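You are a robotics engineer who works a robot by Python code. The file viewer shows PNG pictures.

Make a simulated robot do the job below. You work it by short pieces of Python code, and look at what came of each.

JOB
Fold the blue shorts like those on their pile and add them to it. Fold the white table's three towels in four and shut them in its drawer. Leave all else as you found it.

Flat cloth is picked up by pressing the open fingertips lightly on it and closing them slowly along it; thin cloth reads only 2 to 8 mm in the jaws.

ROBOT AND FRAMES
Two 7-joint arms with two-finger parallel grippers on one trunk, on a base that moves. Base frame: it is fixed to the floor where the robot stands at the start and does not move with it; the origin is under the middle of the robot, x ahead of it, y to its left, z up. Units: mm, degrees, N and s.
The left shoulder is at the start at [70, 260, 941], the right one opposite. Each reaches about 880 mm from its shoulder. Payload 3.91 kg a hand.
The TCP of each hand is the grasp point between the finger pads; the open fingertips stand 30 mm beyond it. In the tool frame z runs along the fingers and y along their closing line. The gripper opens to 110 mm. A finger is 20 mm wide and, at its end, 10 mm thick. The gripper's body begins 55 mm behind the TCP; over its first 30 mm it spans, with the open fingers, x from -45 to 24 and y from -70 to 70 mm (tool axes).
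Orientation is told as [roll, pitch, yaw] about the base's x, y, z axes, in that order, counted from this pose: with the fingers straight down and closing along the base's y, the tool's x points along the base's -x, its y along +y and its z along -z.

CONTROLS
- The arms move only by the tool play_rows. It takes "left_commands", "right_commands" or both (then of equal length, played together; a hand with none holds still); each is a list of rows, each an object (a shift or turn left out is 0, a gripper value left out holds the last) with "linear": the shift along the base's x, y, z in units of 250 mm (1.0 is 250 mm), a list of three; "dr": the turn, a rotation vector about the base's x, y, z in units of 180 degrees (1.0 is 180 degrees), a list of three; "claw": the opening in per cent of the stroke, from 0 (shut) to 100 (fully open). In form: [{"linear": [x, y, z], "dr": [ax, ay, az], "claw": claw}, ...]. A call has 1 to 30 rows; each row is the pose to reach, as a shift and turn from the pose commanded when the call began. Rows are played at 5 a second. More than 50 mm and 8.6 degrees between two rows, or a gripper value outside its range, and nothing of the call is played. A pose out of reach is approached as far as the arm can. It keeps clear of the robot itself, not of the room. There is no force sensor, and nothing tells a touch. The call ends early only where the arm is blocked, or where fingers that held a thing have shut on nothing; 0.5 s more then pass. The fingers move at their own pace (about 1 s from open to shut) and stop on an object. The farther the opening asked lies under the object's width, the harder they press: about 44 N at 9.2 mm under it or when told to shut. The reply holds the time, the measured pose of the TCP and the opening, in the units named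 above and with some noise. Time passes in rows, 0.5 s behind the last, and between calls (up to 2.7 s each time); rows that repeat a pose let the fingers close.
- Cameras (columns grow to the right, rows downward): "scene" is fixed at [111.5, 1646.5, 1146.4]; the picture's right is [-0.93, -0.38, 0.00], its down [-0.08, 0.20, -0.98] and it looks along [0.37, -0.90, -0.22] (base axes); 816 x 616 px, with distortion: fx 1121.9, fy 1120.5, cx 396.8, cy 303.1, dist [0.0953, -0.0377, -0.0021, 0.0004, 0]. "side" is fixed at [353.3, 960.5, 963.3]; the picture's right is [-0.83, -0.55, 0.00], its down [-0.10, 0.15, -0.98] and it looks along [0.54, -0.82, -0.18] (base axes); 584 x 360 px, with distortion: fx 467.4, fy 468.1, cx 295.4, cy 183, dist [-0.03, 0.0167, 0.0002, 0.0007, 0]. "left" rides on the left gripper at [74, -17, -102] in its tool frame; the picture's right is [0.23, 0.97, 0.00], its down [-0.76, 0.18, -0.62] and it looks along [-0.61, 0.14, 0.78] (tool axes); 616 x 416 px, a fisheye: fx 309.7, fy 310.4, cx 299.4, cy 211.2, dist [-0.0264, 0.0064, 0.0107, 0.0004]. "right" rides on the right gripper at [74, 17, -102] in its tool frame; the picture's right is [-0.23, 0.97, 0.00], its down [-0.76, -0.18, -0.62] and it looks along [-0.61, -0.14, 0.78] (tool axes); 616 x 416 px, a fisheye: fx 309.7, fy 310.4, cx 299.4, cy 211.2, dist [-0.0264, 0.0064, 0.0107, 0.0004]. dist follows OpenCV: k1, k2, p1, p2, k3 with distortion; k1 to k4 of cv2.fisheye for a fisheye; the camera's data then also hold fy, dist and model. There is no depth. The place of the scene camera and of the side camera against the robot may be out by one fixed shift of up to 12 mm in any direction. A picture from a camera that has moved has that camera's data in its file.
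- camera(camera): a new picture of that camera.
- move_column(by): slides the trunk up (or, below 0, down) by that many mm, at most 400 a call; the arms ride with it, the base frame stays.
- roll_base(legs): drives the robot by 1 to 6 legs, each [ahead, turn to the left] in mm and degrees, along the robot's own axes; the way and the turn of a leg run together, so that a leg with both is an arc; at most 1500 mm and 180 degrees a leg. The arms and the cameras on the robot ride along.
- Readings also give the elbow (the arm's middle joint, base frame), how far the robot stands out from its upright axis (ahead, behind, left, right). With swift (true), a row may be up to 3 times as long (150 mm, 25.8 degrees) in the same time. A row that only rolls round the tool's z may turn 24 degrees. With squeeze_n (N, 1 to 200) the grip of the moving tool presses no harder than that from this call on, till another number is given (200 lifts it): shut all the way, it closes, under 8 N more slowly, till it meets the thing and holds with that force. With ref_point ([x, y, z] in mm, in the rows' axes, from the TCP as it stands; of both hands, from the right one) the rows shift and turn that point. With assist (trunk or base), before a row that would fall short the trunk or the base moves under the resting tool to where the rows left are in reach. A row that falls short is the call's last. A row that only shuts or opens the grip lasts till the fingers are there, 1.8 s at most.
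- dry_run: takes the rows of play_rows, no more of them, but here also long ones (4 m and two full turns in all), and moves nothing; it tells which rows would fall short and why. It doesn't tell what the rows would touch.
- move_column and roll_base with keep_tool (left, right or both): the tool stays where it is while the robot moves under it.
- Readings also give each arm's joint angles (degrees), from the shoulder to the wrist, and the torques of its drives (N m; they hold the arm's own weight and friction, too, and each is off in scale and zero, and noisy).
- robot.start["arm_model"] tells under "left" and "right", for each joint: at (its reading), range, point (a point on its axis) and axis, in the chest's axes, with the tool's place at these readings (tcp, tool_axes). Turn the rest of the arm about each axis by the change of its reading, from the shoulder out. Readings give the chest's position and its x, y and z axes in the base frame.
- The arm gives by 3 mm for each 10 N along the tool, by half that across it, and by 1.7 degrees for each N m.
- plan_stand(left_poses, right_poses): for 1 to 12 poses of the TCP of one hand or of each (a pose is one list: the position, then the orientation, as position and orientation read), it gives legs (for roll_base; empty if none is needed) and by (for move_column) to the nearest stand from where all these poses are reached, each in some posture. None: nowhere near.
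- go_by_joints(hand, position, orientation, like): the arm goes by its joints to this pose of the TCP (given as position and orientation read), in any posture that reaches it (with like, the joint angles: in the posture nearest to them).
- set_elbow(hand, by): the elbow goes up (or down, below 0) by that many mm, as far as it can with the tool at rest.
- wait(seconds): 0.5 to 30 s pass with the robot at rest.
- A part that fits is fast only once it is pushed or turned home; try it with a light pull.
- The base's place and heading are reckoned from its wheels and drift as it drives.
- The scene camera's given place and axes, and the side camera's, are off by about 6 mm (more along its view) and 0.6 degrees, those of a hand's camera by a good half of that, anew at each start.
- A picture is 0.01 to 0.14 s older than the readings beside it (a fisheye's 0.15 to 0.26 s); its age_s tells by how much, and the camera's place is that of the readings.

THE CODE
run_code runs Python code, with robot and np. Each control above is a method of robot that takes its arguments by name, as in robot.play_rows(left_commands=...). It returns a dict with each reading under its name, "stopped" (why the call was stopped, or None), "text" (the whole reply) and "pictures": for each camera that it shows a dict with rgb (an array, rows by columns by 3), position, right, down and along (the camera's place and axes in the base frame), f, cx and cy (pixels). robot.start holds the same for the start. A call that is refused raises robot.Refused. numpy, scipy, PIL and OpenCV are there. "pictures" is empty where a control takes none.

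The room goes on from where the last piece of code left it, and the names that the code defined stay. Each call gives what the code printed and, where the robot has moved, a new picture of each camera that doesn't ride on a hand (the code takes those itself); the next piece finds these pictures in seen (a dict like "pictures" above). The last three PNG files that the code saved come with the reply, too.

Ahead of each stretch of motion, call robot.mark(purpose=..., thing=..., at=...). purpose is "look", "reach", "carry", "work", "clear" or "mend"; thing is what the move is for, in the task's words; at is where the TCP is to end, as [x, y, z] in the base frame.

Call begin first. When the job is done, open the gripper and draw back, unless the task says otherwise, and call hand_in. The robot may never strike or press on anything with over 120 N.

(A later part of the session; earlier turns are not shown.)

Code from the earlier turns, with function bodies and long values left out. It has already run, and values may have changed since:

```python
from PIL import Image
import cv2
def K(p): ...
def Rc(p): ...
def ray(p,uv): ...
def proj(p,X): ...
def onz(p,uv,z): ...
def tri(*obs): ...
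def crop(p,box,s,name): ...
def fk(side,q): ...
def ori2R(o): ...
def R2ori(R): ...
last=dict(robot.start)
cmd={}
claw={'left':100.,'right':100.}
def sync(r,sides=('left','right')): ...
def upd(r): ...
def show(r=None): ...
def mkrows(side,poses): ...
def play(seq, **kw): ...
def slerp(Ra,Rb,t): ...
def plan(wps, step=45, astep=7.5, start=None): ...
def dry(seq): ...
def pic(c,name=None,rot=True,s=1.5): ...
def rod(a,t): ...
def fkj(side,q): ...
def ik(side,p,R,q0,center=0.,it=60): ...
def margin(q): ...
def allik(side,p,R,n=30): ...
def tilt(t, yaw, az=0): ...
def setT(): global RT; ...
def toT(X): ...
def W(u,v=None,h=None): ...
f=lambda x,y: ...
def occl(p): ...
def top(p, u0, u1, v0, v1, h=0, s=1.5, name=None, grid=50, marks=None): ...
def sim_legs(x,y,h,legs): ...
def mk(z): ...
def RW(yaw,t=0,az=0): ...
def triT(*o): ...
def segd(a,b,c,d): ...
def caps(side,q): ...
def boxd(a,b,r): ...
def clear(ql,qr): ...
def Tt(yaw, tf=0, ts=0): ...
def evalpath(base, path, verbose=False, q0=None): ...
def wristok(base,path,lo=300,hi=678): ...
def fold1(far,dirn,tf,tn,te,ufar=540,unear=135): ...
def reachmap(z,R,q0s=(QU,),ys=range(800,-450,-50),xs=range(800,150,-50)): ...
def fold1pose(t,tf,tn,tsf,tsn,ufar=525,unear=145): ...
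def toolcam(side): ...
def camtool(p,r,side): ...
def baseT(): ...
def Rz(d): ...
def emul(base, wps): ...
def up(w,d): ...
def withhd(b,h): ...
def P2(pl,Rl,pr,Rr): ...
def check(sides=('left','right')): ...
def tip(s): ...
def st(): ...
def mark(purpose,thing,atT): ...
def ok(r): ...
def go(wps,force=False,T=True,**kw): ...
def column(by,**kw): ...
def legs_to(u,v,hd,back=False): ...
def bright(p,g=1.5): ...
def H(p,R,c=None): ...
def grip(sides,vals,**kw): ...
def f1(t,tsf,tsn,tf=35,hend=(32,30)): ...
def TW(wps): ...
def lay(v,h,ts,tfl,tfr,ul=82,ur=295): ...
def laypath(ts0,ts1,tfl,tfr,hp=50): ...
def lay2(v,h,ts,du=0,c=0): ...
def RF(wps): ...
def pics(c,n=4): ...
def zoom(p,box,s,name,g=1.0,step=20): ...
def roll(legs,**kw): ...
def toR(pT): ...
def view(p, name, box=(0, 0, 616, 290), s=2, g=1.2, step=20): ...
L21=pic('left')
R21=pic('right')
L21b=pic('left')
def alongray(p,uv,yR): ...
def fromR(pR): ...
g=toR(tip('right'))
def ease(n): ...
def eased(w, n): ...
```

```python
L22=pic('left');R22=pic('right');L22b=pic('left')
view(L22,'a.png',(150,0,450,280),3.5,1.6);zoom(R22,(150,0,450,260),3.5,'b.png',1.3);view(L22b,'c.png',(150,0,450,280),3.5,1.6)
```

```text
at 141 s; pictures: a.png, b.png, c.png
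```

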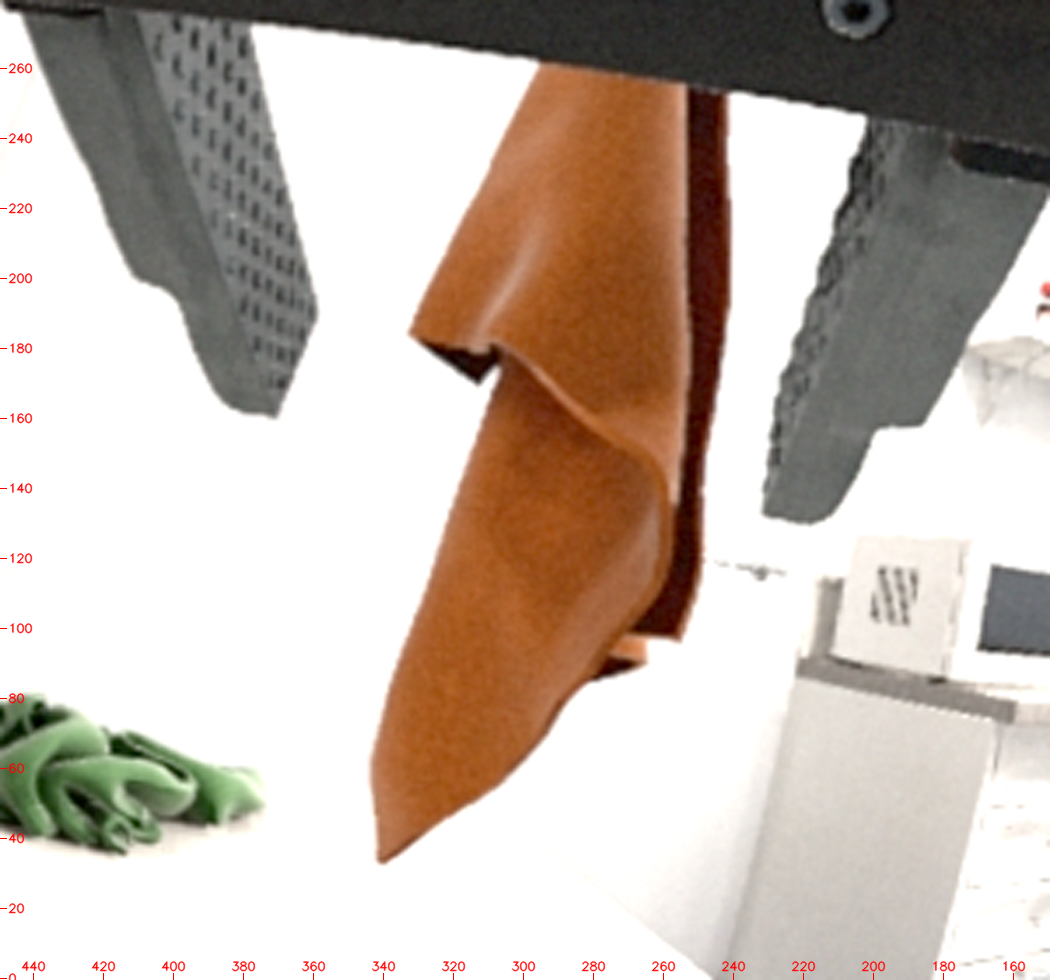

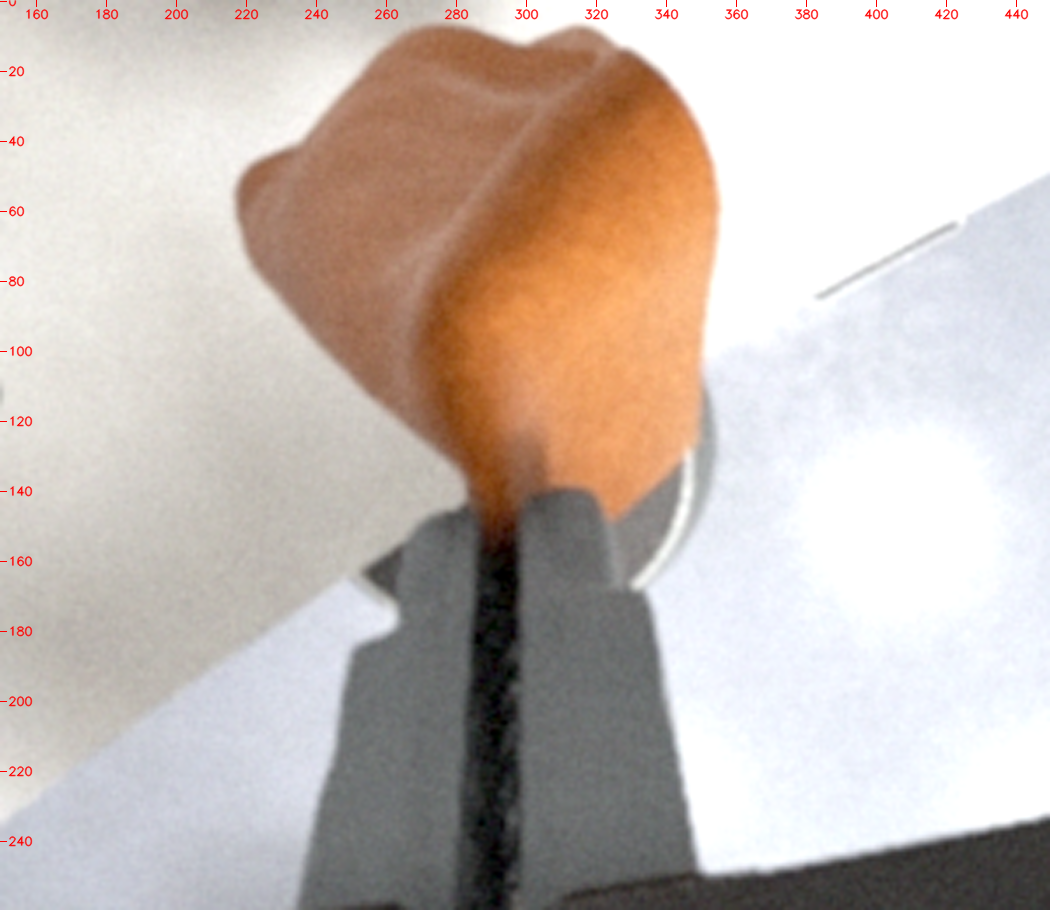

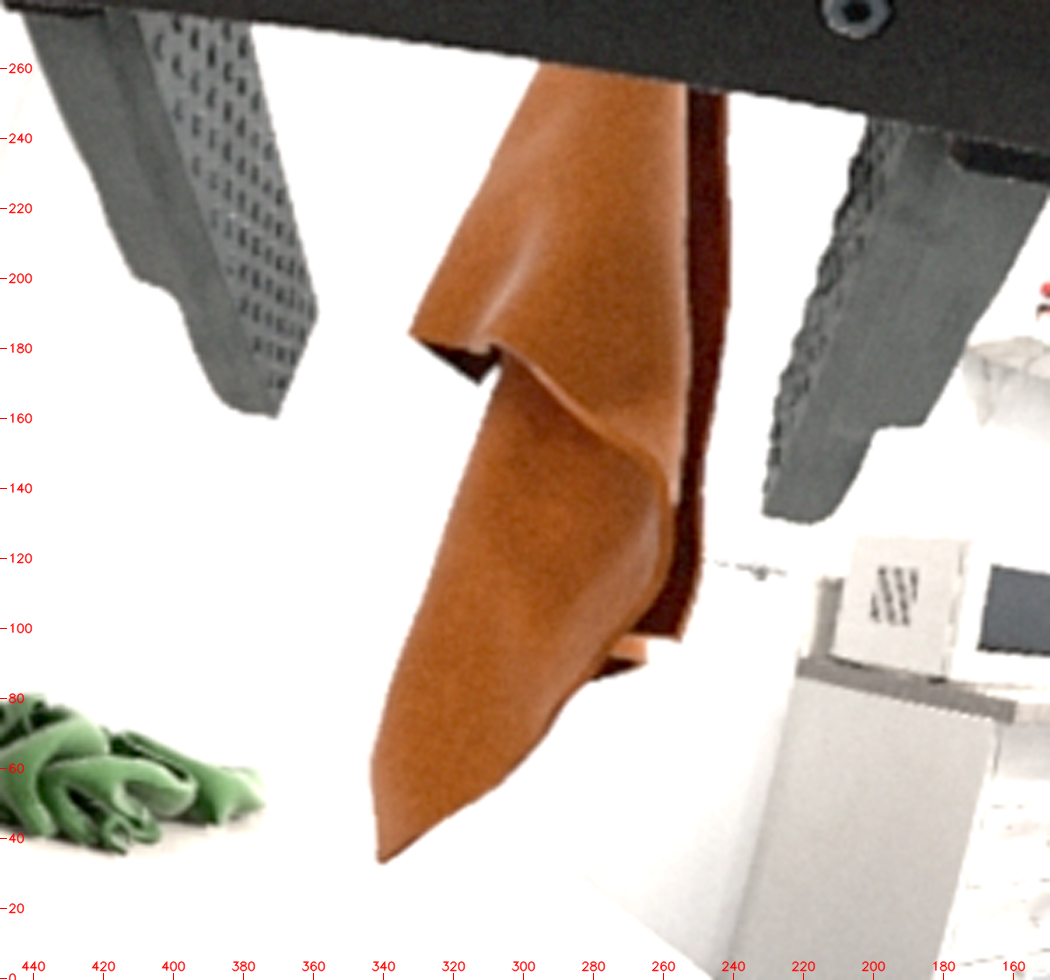

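```python
def rotcam(p,centerW,deg,shift=(0,0,0)):
    R=Rz(deg);q=dict(p);q['position']=R@(p['position']-centerW)+centerW+np.array(shift)
    for k in('right','down','along'): q[k]=R@p[k]
    return q
gW=W(tip('right'));L21r=rotcam(L21,gW,80)
def triR(*o):
    X,e=tri(*o);return toR(toT(X)).round(1),e
for nm,a,b in (('C',(322,93),(255,97)),('low',(299,47),(341,33)),('lobe',(345,133),(259,140)),('fold',(252,66),(265,90))):
    X,e=triR((L21r,a),(L22,b));print(nm,X,e,np.linalg.norm(X-g).round())
for y in (-20,-50,-80,-110): print(y,alongray(L22,(255,97),y),alongray(L22,(333,184),y),alongray(L22,(313,171),y))
S22=seen['scene'];zoom(S22,(0,140,140,290),6,'a.png',1.5)
```

```text
C [439.9 -40.3 201.7] [0.8, 1.1] 344.0
low [524.8 -99.2  88.1] [0.4, 0.6] 454.0
lobe [455.6   2.2 247.3] [3.0, 4.6] 307.0
fold [ 442.  -151.   178.4] [2.1, 2.2] 368.0
-20 [441.  -20.  201.8] [539.6 -20.  275. ] [515.4 -20.  265.6]
-50 [438.7 -50.  200. ] [546.6 -50.  280.1] [520.1 -50.  269.9]
-80 [436.5 -80.  198.3] [553.7 -80.  285.3] [524.9 -80.  274.1]
-110 [ 434.3 -110.   196.5] [ 560.7 -110.   290.4] [ 529.6 -110.   278.4]
at 141 s; pictures: a.png
```

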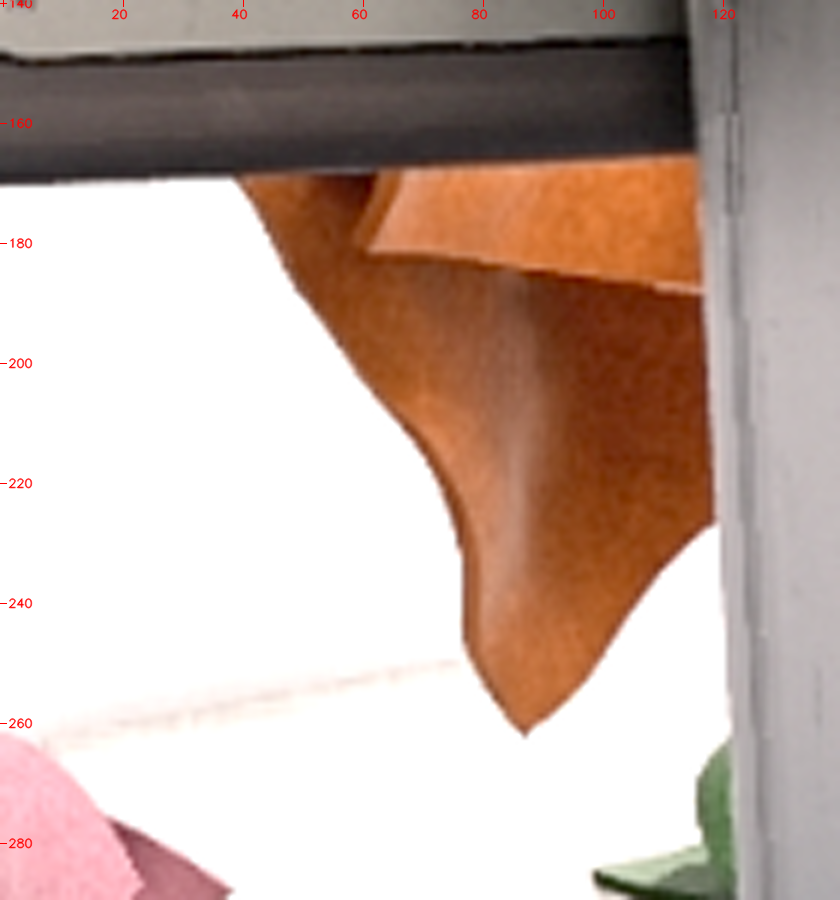

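```python
Rg=Rz(20)@Tt(-90,0,-84);dirn=Rg[:,2];tgt=np.array([440,-80,221.])
print(dirn*100)
mark('reach','orange towel',fromR(tgt-30*dirn))
go(RF([{'left':H(tgt-dirn*95,Rg,42),'step':30,'astep':5}]));st()
L23=pic('left');view(L23,'a.png',(150,0,450,280),3.5,1.6)
print(triR((L22,(255,97)),(L21r,(322,93))),proj(L23,W(fromR([440,-40,202]))))
```

```text
[ 34.  -93.5 -10.5]
6 rows; every row is in reach
t 142.4 baseT [-205.8  763.3  -28.3  446.1] stopped None
  left tip [158.4 578.2 230.9] w 46.2 q [  60.   48. -102.  134.   16.  -16.   52.] tq [16.65, 4.81, 7.51, 5.51, 2.07, 0.42, -0.22]
  right tip [175.2 456.  539.8] w 4.0 q [ 157.   -2. -136.   80.  -62.   74.  -24.] tq [16.02, 7.17, 2.83, -10.01, 0.11, -0.03, 0.07]
(array([439.8, -39.6, 201.7]), [1.1, 0.8]) [327.8  92. ]
at 143 s; pictures: scene, side, a.png
```

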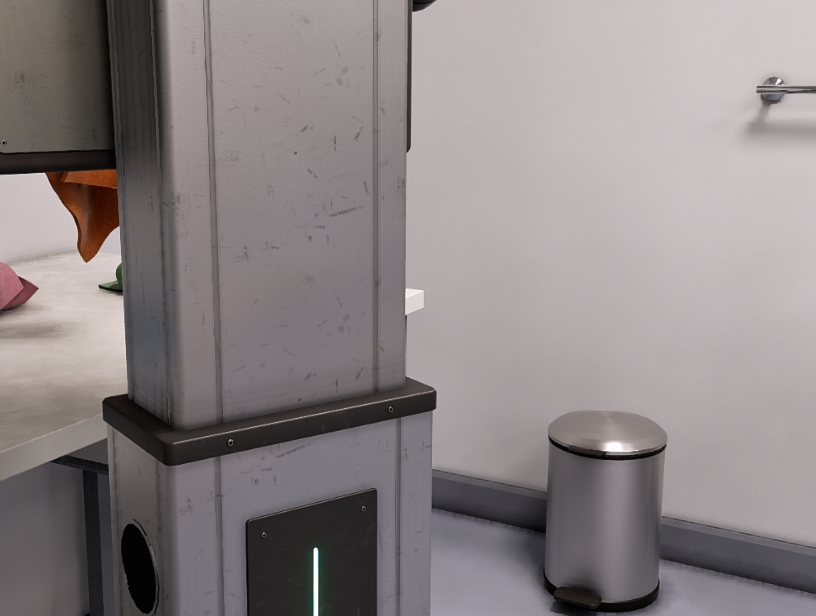

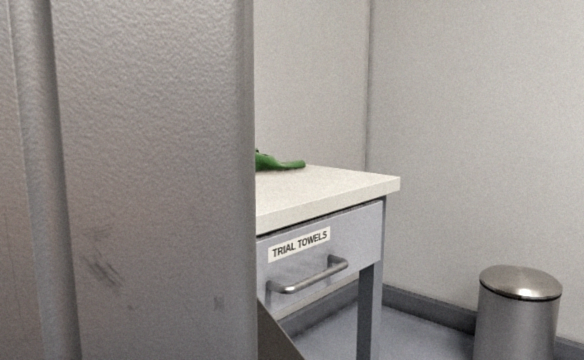

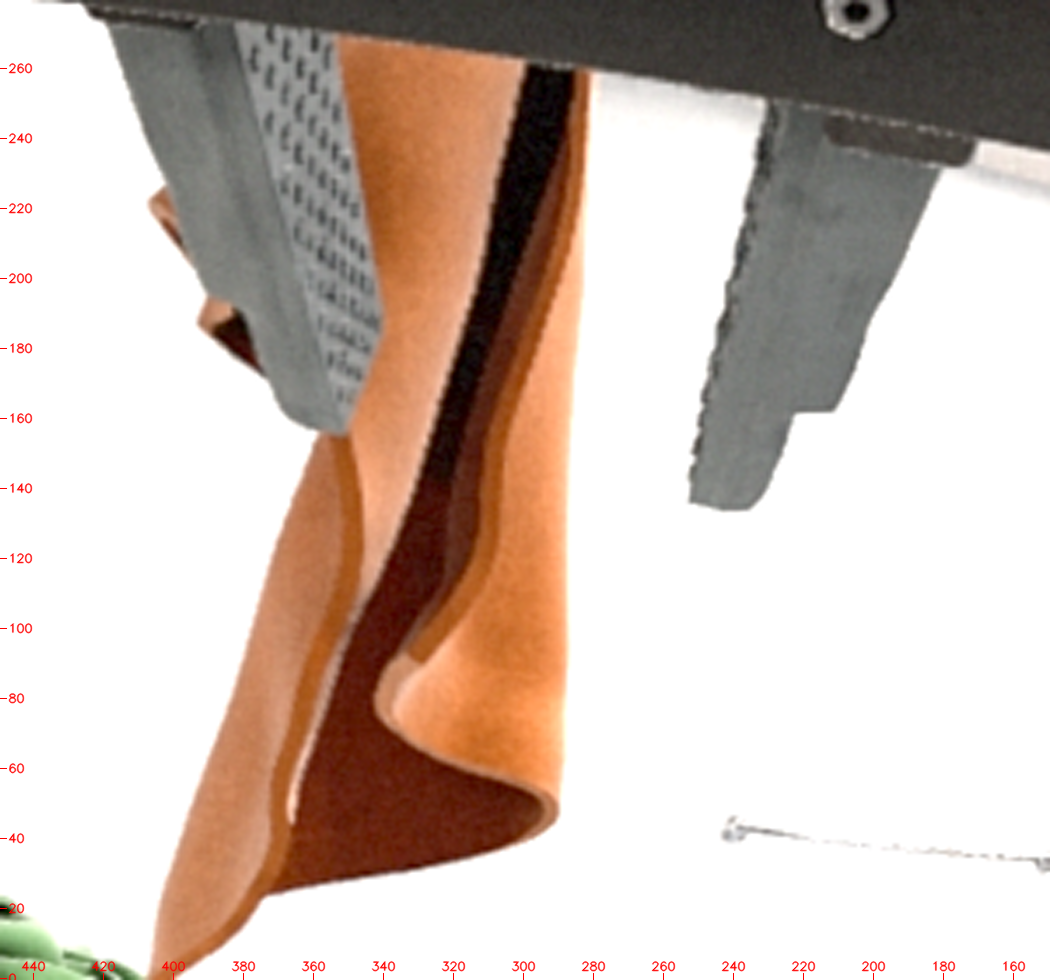

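```python
print(triR((L22,(255,97)),(L23,(331,92))),triR((L22,(259,140)),(L23,(354,158))))
def overlay(p,ptsW,cols=None):
    q=dict(p);im=p['rgb'].copy()
    for i,X in enumerate(ptsW):
        uv=proj(p,X).round().astype(int)
        if 0<=uv[0]<im.shape[1] and 0<=uv[1]<im.shape[0]: im[uv[1],uv[0]]=(0,0,255) if cols is None else cols[i]
    q['rgb']=im;return q
P=np.array(last['left_position']);R=ori2R(last['left_orientation'])
pts=[];cols=[]
for d,c in ((55,(0,0,255)),(75,(0,255,0)),(95,(255,0,255))):
    for y in (-33,-23,23,33):
        for x in np.linspace(-10,10,9): pts.append(P+R@[x,y,30+d]);cols.append(c)
view(overlay(L23,pts,cols),'a.png',(230,20,410,200),5.5,1.6)
```

```text
(array([439.7, -35.5, 200.9]), [0.0, 0.0]) (array([455.7, -15.6, 240.4]), [4.3, 6.8])
at 143 s; pictures: a.png
```

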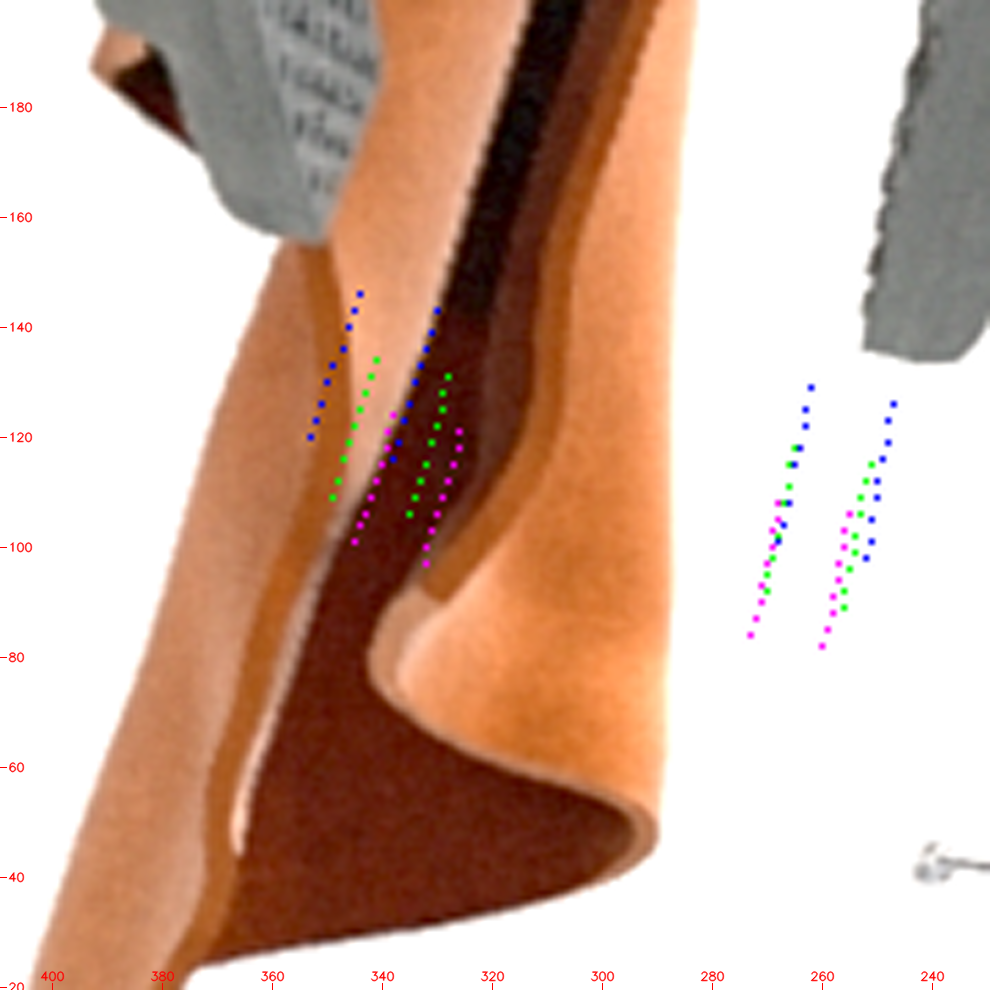

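```python
lat=Rz(20)@np.array([1.,0,0])
t1=tgt-dirn*75-lat*6;t2=tgt-dirn*5-lat*6
go(RF([{'left':H(t1,Rg,42),'n':1},{'left':H(t2,Rg,42),'step':18}]))
L24=pic('left')
go([{'left':(None,None,0)}]);st()
L25=pic('left');view(L24,'a.png',(200,20,420,260),4,1.6);view(L25,'b.png',(200,20,420,260),4,1.6)
```

```text
5 rows; every row is in reach
1 rows; every row is in reach
t 146.3 baseT [-205.6  763.5  -28.3  446. ] stopped None
  left tip [139.3 489.6 221.1] w 0.0 q [  60.   32. -100.  125.   15.  -22.   54.] tq [20.4, 0.96, 8.44, 4.83, 2.05, 0.36, -0.29]
  right tip [175.4 456.1 539.6] w 4.0 q [ 157.   -2. -136.   80.  -62.   74.  -24.] tq [16.78, 6.84, 2.57, -10.08, 0.11, 0.07, 0.0]
at 147 s; pictures: scene, side, a.png, b.png
```

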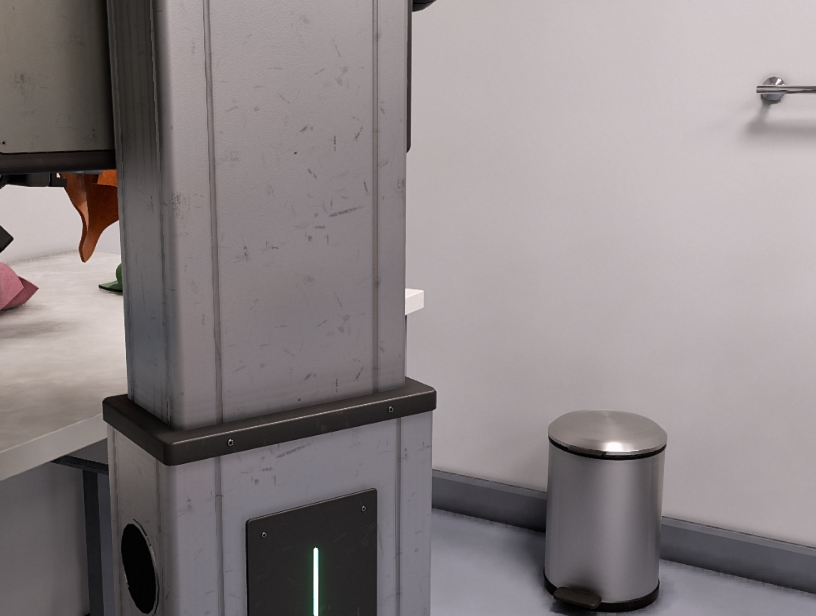

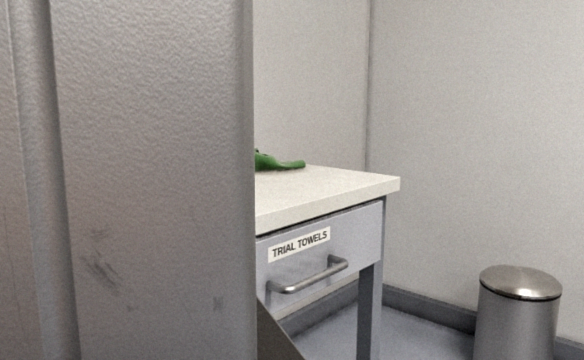

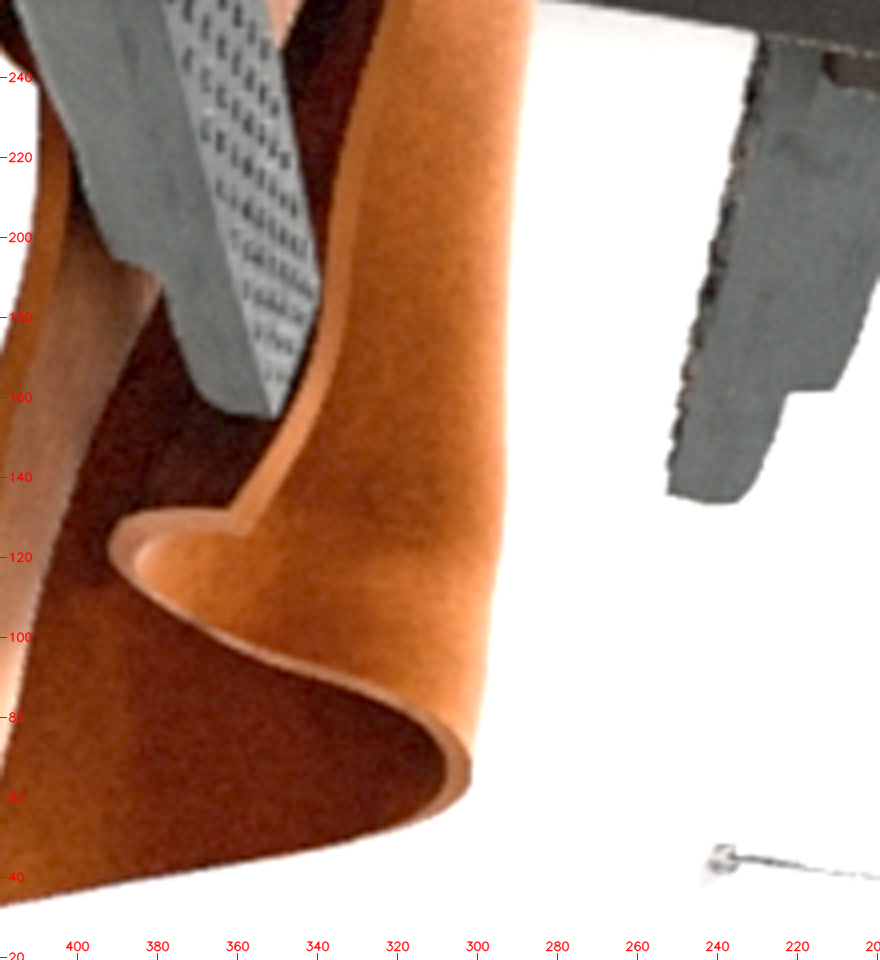

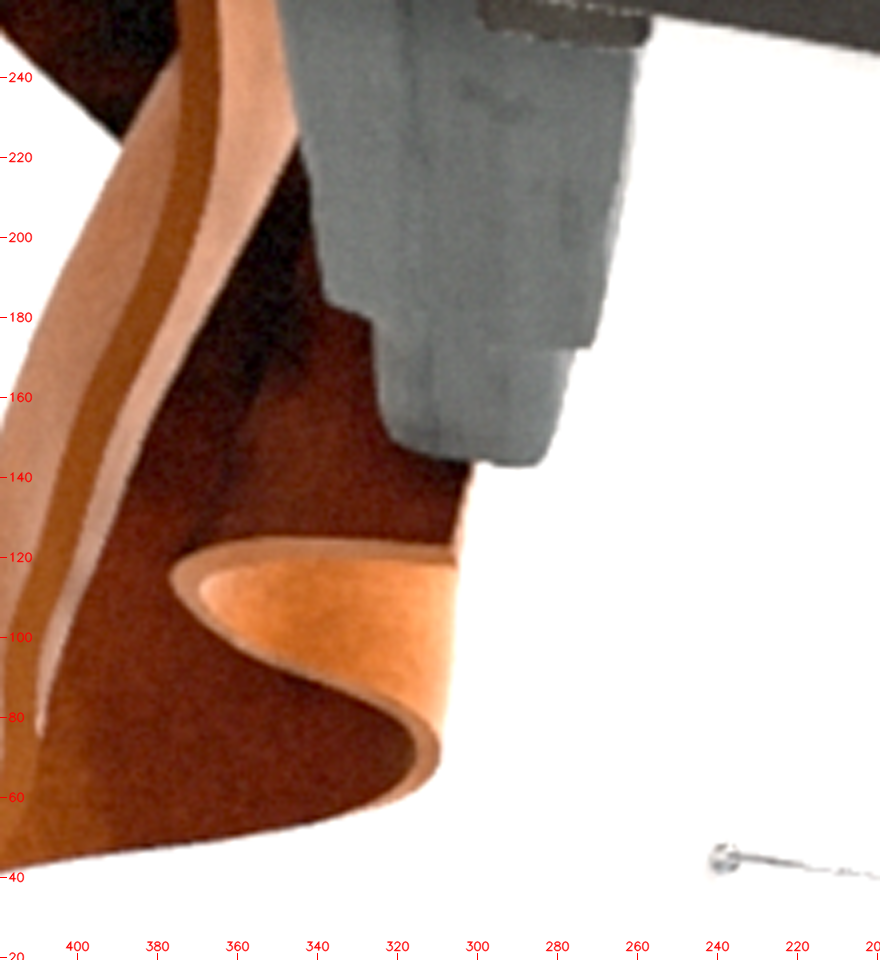

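```python
Cn=np.array([480,-90,0])+Rz(-35)@np.array([-40,54,201.]);print(Cn)
pre=Cn+[0,0,22]-dirn*45
mark('mend','orange towel',fromR(pre))
cur=toR(tip('left'))
go(RF([{'left':H(cur-dirn*75,Rg,20),'n':3}])+RF([{'left':H(pre-dirn*15-lat*15,Rg,45),'right':H([480,-90,540],Tt(167),0),'n':4},{'left':H(pre,Rg,45),'right':H([480,-90,540],Tt(150),0),'n':5}]));st()
```

```text
[478.2 -22.8 201. ]
12 rows; every row is in reach
t 150.7 baseT [-205.5  763.6  -28.3  446. ] stopped None
  left tip [211.5 560.7 228.2] w 49.4 q [  65.   47. -101.  125.   12.   -8.   60.] tq [19.91, 3.9, 8.74, 3.83, 2.29, 0.37, -0.14]
  right tip [175.6 456.9 539.7] w 4.0 q [ 154.   -2. -130.   76.  -75.   71.    2.] tq [17.19, 6.36, 2.75, -9.72, -0.03, 0.12, 0.2]
at 151 s; pictures: scene, side
```

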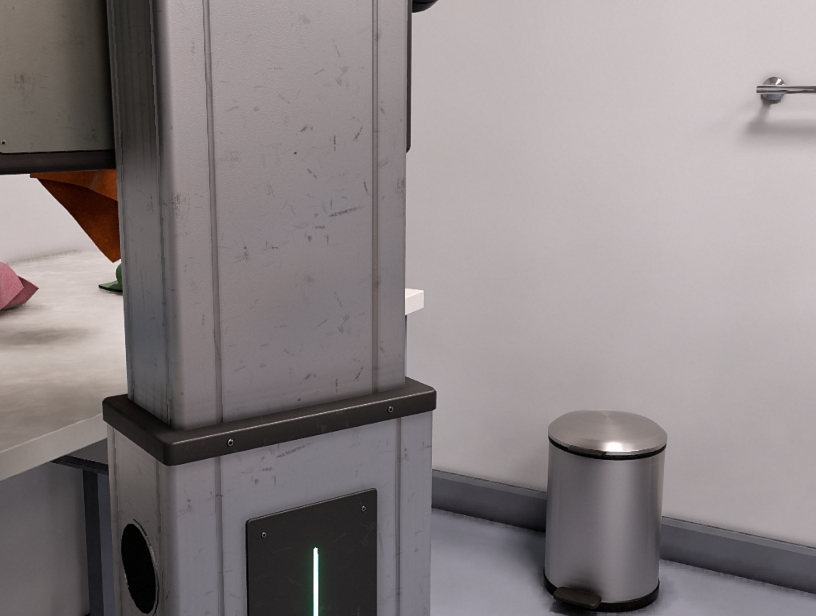

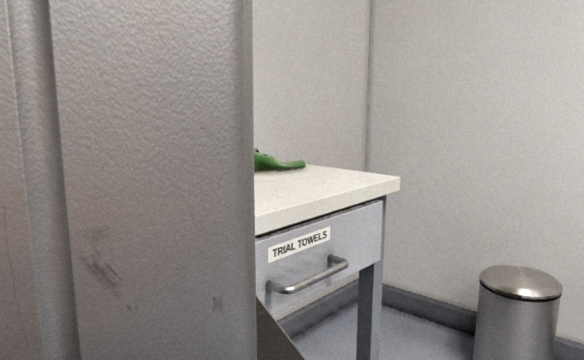

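```python
L26=pic('left')
def pathpts(side,ds,w):
    P=np.array(last[side+'_position']);R=ori2R(last[side+'_orientation']);pts=[];cols=[]
    for d,c in zip(ds,((0,0,255),(0,255,0),(255,0,255))):
        for y in (-w/2-10,-w/2,w/2,w/2+10):
            for x in np.linspace(-10,10,9): pts.append(P+R@[x,y,30+d]);cols.append(c)
    return pts,cols
print(proj(L26,W(fromR(Cn))))
view(overlay(L26,*pathpts('left',(25,45,80),50)),'a.png',(200,0,440,260),4,1.6)
```

```text
[307.9  94.6]
at 154 s; pictures: a.png
```

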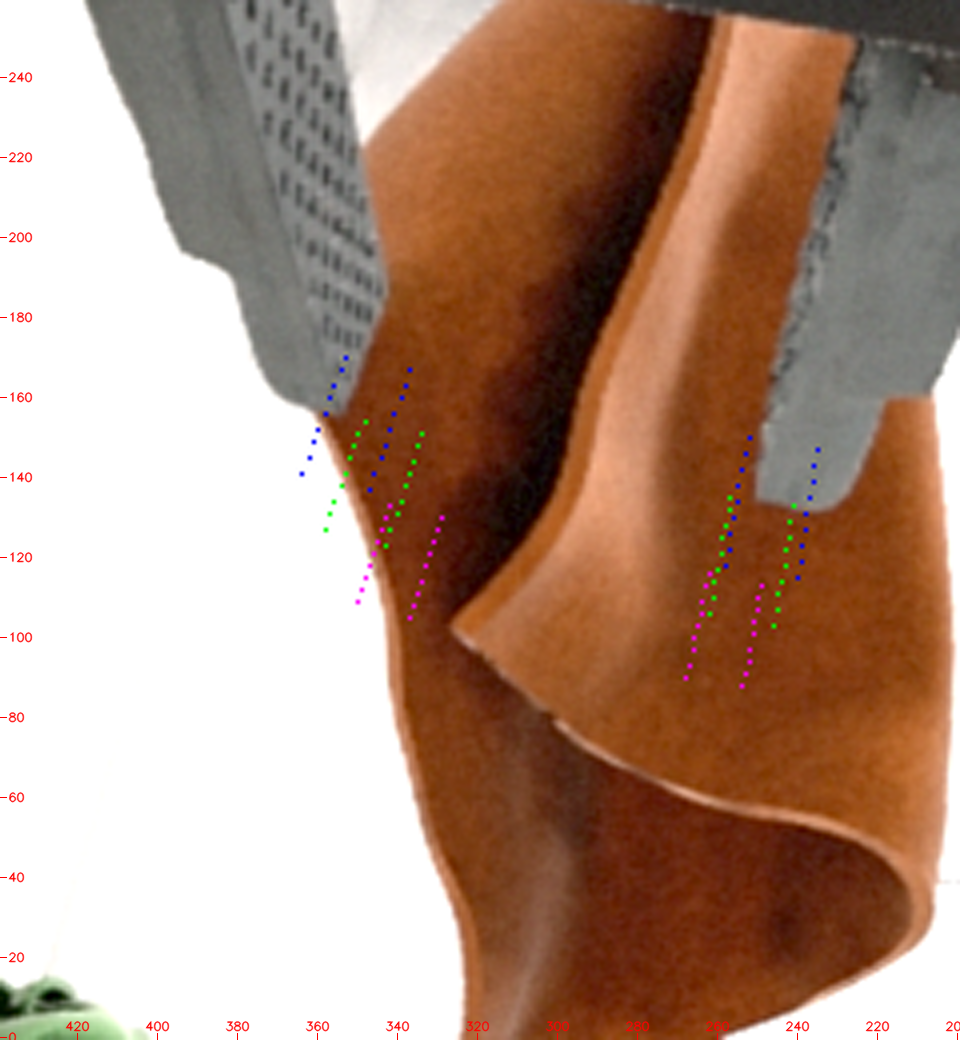

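```python
from scipy.interpolate import interp1d
def curve(pts,n=200):
    pts=np.array(pts,float);s=np.r_[0,np.cumsum(np.linalg.norm(np.diff(pts,axis=0),axis=1))];return interp1d(s,pts,axis=0)(np.linspace(0,s[-1],n))
def tool(side,XW):
    P=np.array(last[side+'_position']);R=ori2R(last[side+'_orientation']);return (np.array(XW)-P)@R-[0,0,30]
L23r=rotcam(L23,gW,-35);L22r=rotcam(L22,gW,-35);L21s=rotcam(L21,gW,45)
for a,b in (((331,92),(326,102)),):
    X,e=tri((L23r,a),(L26,b),(L22r,(255,97)),(L21s,(322,93)));print('C',tool('left',X),e)
c23=curve([(331,92),(337,87),(340,80),(337,73),(325,64),(305,58),(293,52),(291,46)],60)
c21=curve([(322,93),(305,89),(290,85),(275,77),(260,69),(252,66)],60)
for uv in [(315,92),(300,79),(280,66),(260,58),(240,55),(220,50)]:
    out=[]
    for p,c in((L23r,c23),(L21s,c21)):
        best=min((tri((L26,uv),(p,q)) for q in c),key=lambda x:sum(x[1]));out.append((tool('left',best[0]).round(),best[1]))
    print(uv,out)
e23=curve([(331,92),(318,105),(311,120),(309,150),(300,180),(288,215),(283,255)],60)
for uv in [(312,115),(300,135),(295,160),(285,190),(272,220)]:
    best=min((tri((L26,uv),(L23r,q)) for q in e23),key=lambda x:sum(x[1]));print('edge1',uv,tool('left',best[0]).round(),best[1])
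```

```text
C [21.8  2.9 46. ] [4.3, 14.4, 1.6, 4.5]
(315, 92) [(array([26.,  3., 43.]), [0.3, 0.3]), (array([23.,  4., 58.]), [1.8, 0.8])]
(300, 79) [(array([26., -6., 67.]), [0.2, 0.2]), (array([25., -5., 70.]), [0.4, 0.2])]
(280, 66) [(array([ 27., -20.,  90.]), [0.0, 0.0]), (array([ 27., -20.,  90.]), [0.2, 0.1])]
(260, 58) [(array([ 27., -37., 105.]), [0.0, 0.0]), (array([ 29., -36.,  98.]), [0.1, 0.0])]
(240, 55) [(array([ 17., -59., 154.]), [0.1, 0.1]), (array([ 29., -50.,  94.]), [0.2, 0.1])]
(220, 50) [(array([ 11., -88., 199.]), [0.0, 0.0]), (array([ 31., -66.,  94.]), [0.4, 0.2])]
edge1 (312, 115) [17.  3. 26.] [0.6, 0.6]
edge1 (300, 135) [ 3. -0. 29.] [0.4, 0.4]
edge1 (295, 160) [-14.   1.  31.] [0.6, 0.5]
edge1 (285, 190) [-37.  -1.  31.] [0.6, 0.6]
edge1 (272, 220) [-64.  -4.  31.] [0.0, 0.1]
at 154 s; pictures: none, as the robot has not moved
```

```python
def rel(side,d,c=None,**kw):
    # waypoint shifted in the tool's own axes (world)
    return dict({side:(cmd[side][0]+cmd[side][1]@np.array(d,float),cmd[side][1],c)},**kw)
mark('reach','orange towel',tip('left'))
go([rel('left',[2,-1,20],31,n=2),rel('left',[3,-2,66],31,n=3)],T=False)
L27=pic('left')
go([{'left':(None,None,0)}]);st()
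L28=pic('left');view(L27,'a.png',(200,20,420,260),4,1.6);view(L28,'b.png',(200,20,420,260),4,1.6)
```

```text
5 rows; every row is in reach
1 rows; every row is in reach
t 156.8 baseT [-205.6  763.5  -28.3  446.1] stopped None
  left tip [200.8 495.9 217.5] w 2.8 q [  65.   37. -100.  118.   13.  -12.   61.] tq [21.48, 1.2, 9.22, 4.59, 2.4, 0.23, -0.29]
  right tip [175.3 456.7 539.5] w 4.0 q [ 154.   -2. -130.   76.  -76.   71.    2.] tq [17.42, 6.61, 2.78, -9.93, -0.13, 0.03, 0.23]
at 157 s; pictures: scene, side, a.png, b.png
```

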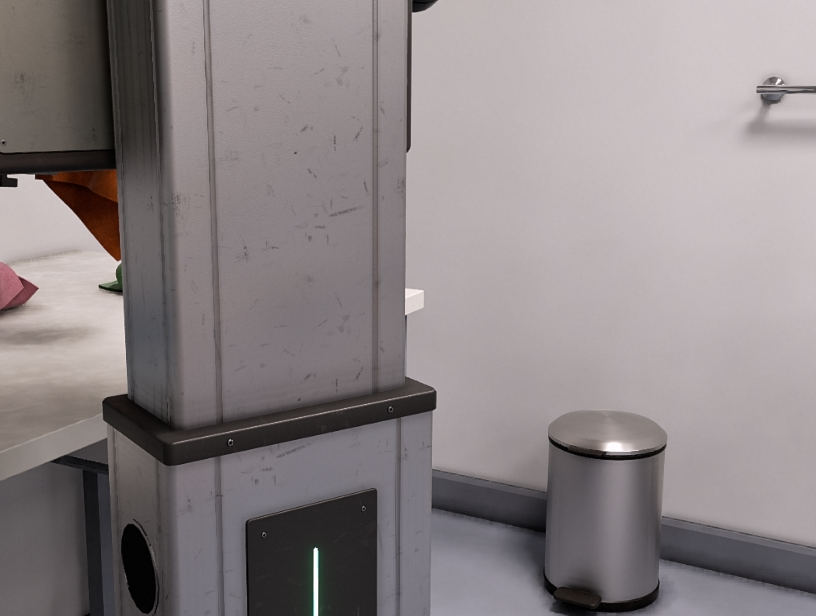

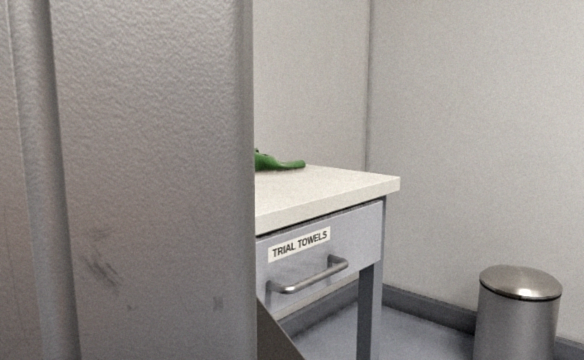

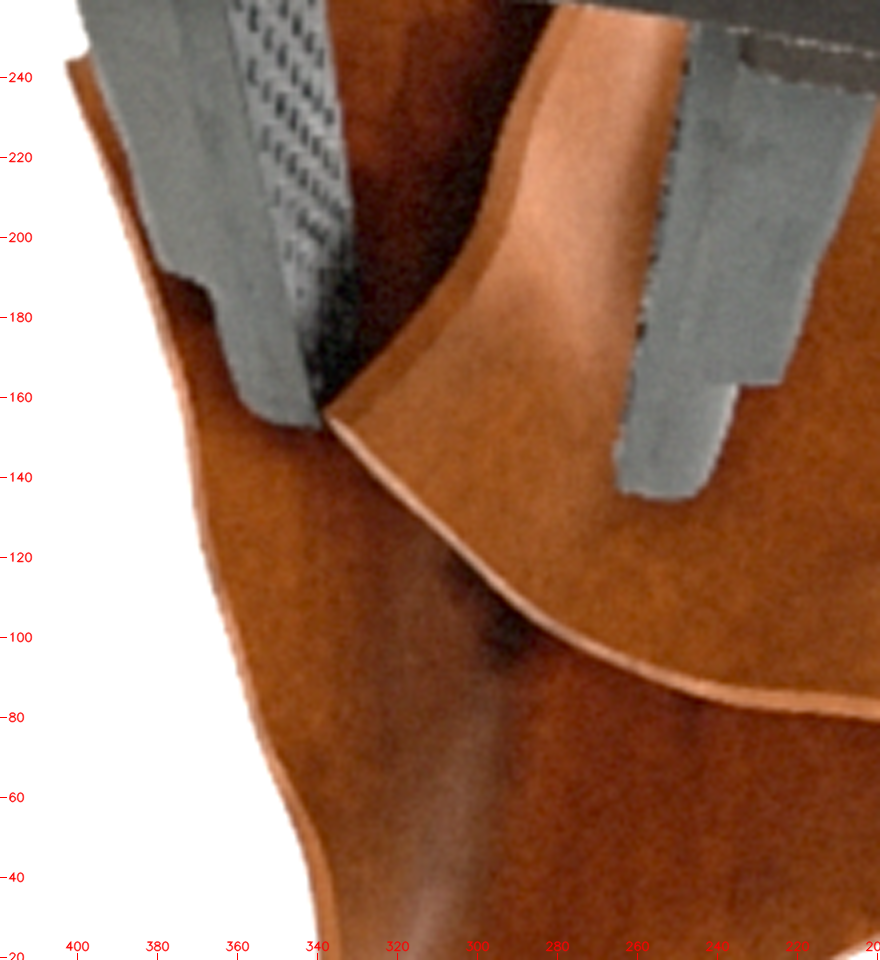

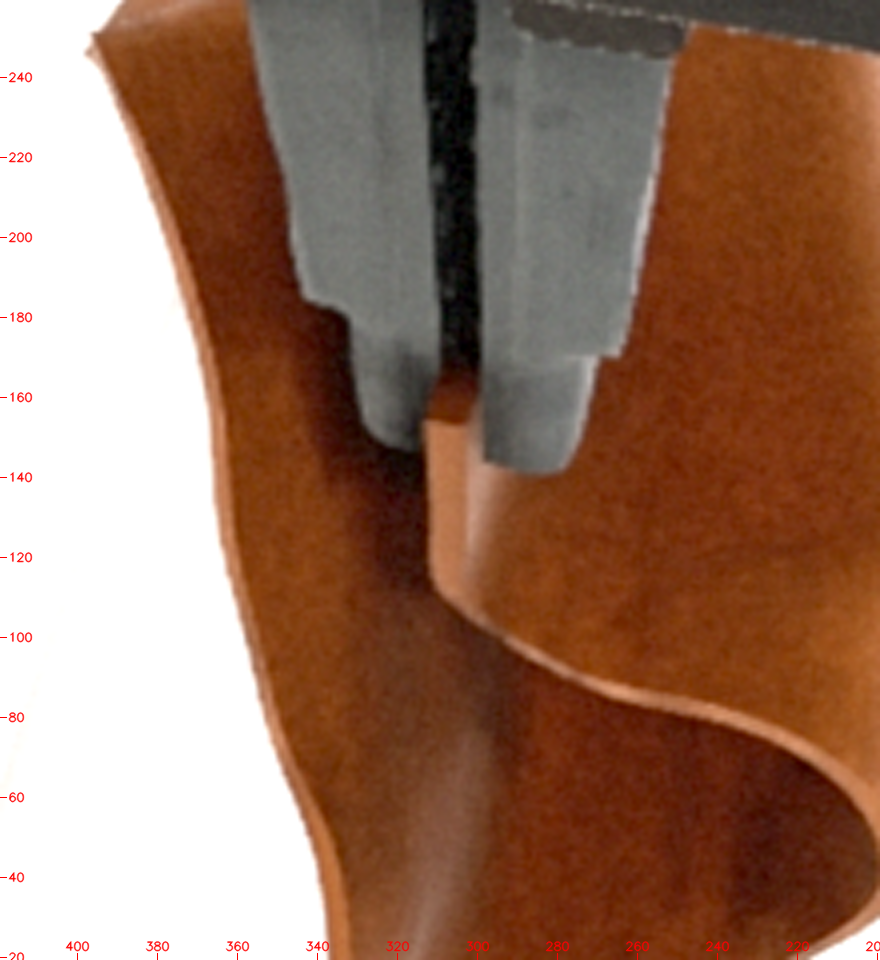

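```python
mark('work','orange towel',fromR([400,160,420]))
go(RF([{'left':H([455,90,290],Rz(10)@Tt(-90,0,-50),0),'right':H([455,-125,480],Tt(165),0),'step':35,'astep':6},
       {'left':H([400,160,385],Tt(-90,0,0),0),'right':H([400,-158,405],Tt(180),0),'step':35,'astep':7}]));st()
r=roll([(-100,28)]);st()
L29=pic('left');R29=pic('right');zoom(L29,(0,0,616,290),1.8,'a.png',1.3,50);zoom(R29,(0,0,616,290),1.8,'b.png',1.3,50)
```

```text
14 rows; every row is in reach
t 162.1 baseT [-206.1  762.9  -28.3  445.3] stopped None
  left tip [222.1 713.7 385.5] w 2.8 q [ 138.   25. -105.  123.  -70.   40.   99.] tq [19.6, -1.88, 6.75, -4.22, 0.14, -0.06, -0.32]
  right tip [ 71.7 434.4 404.4] w 4.0 q [ 147.   23. -115.  121.  -61.   44.    8.] tq [15.96, 0.63, 5.87, -8.74, 0.07, 0.02, 0.02]
t 165.7 baseT [-298.3  787.7   -0.9  445.3] stopped None
  left tip [104.2 940.4 385.1] w 2.6 q [ 138.   25. -105.  123.  -70.   40.   99.] tq [19.23, -1.57, 6.29, -4.44, 0.02, -0.14, -0.1]
  right tip [ 99.5 623.5 404.6] w 4.0 q [ 147.   23. -115.  121.  -61.   44.    8.] tq [15.64, 0.61, 5.84, -8.52, 0.03, 0.01, -0.01]
at 167 s; pictures: scene, side, a.png, b.png
```

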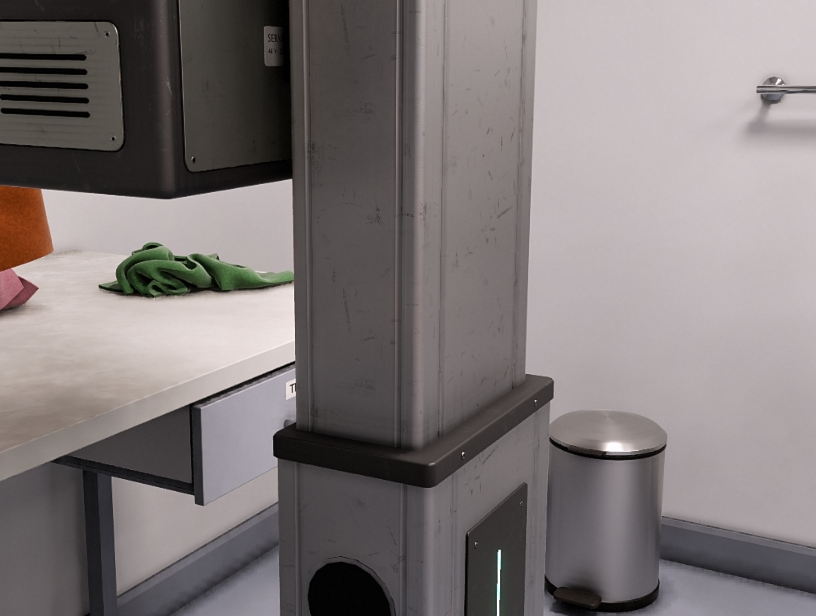

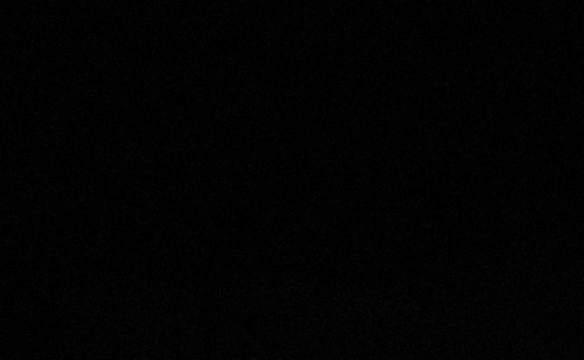

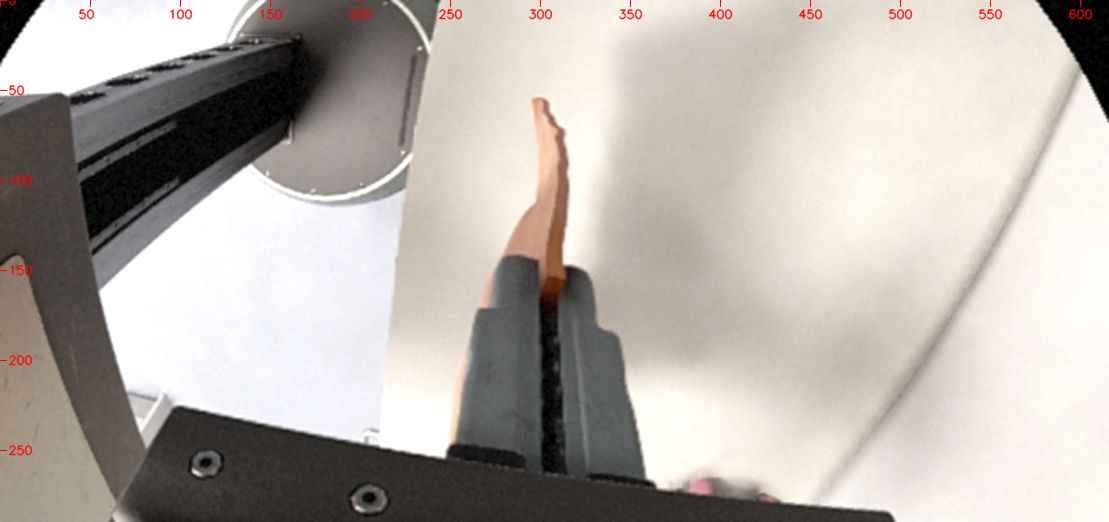

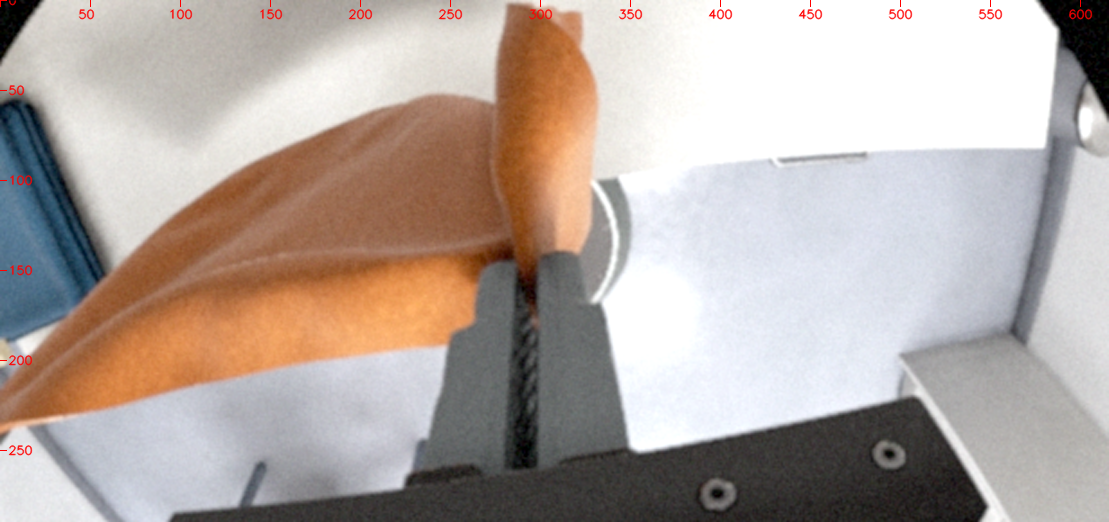

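```python
def two(u,v,h,tfl=0,tfr=0,sp=320,dh=18,c=0,du=0):
    return {'left':H([u,v+sp/2,h],Tt(-90,tfl,0),c),'right':H([u+du,v-sp/2,h+dh],Tt(180,tfr,0),c)}
mark('work','orange towel',[375,820,140])
go([dict(two(60,760,315),step=30),dict(two(130,780,255,3),step=25),dict(two(260,812,165,8),step=28),dict(two(375,822,105,14),step=28)]);st()
L30=pic('left');R30=pic('right');zoom(L30,(0,0,616,290),1.8,'a.png',1.3,50);zoom(R30,(0,0,616,290),1.8,'b.png',1.3,50)
```

```text
18 rows; every row is in reach
t 172.3 baseT [-298.4  787.6   -0.9  444.9] stopped None
  left tip [375.4 982.7 104.6] w 2.6 q [ 100.   17. -125.   75.  -54.    5.   62.] tq [31.45, -0.82, 6.89, -2.67, 0.47, -0.39, -0.31]
  right tip [374.8 662.  123.4] w 4.0 q [  97.   -5. -133.   42.  -63.   36.  -37.] tq [29.0, 2.64, 4.39, -7.21, 0.07, -0.06, 0.05]
at 172 s; pictures: scene, side, a.png, b.png
```

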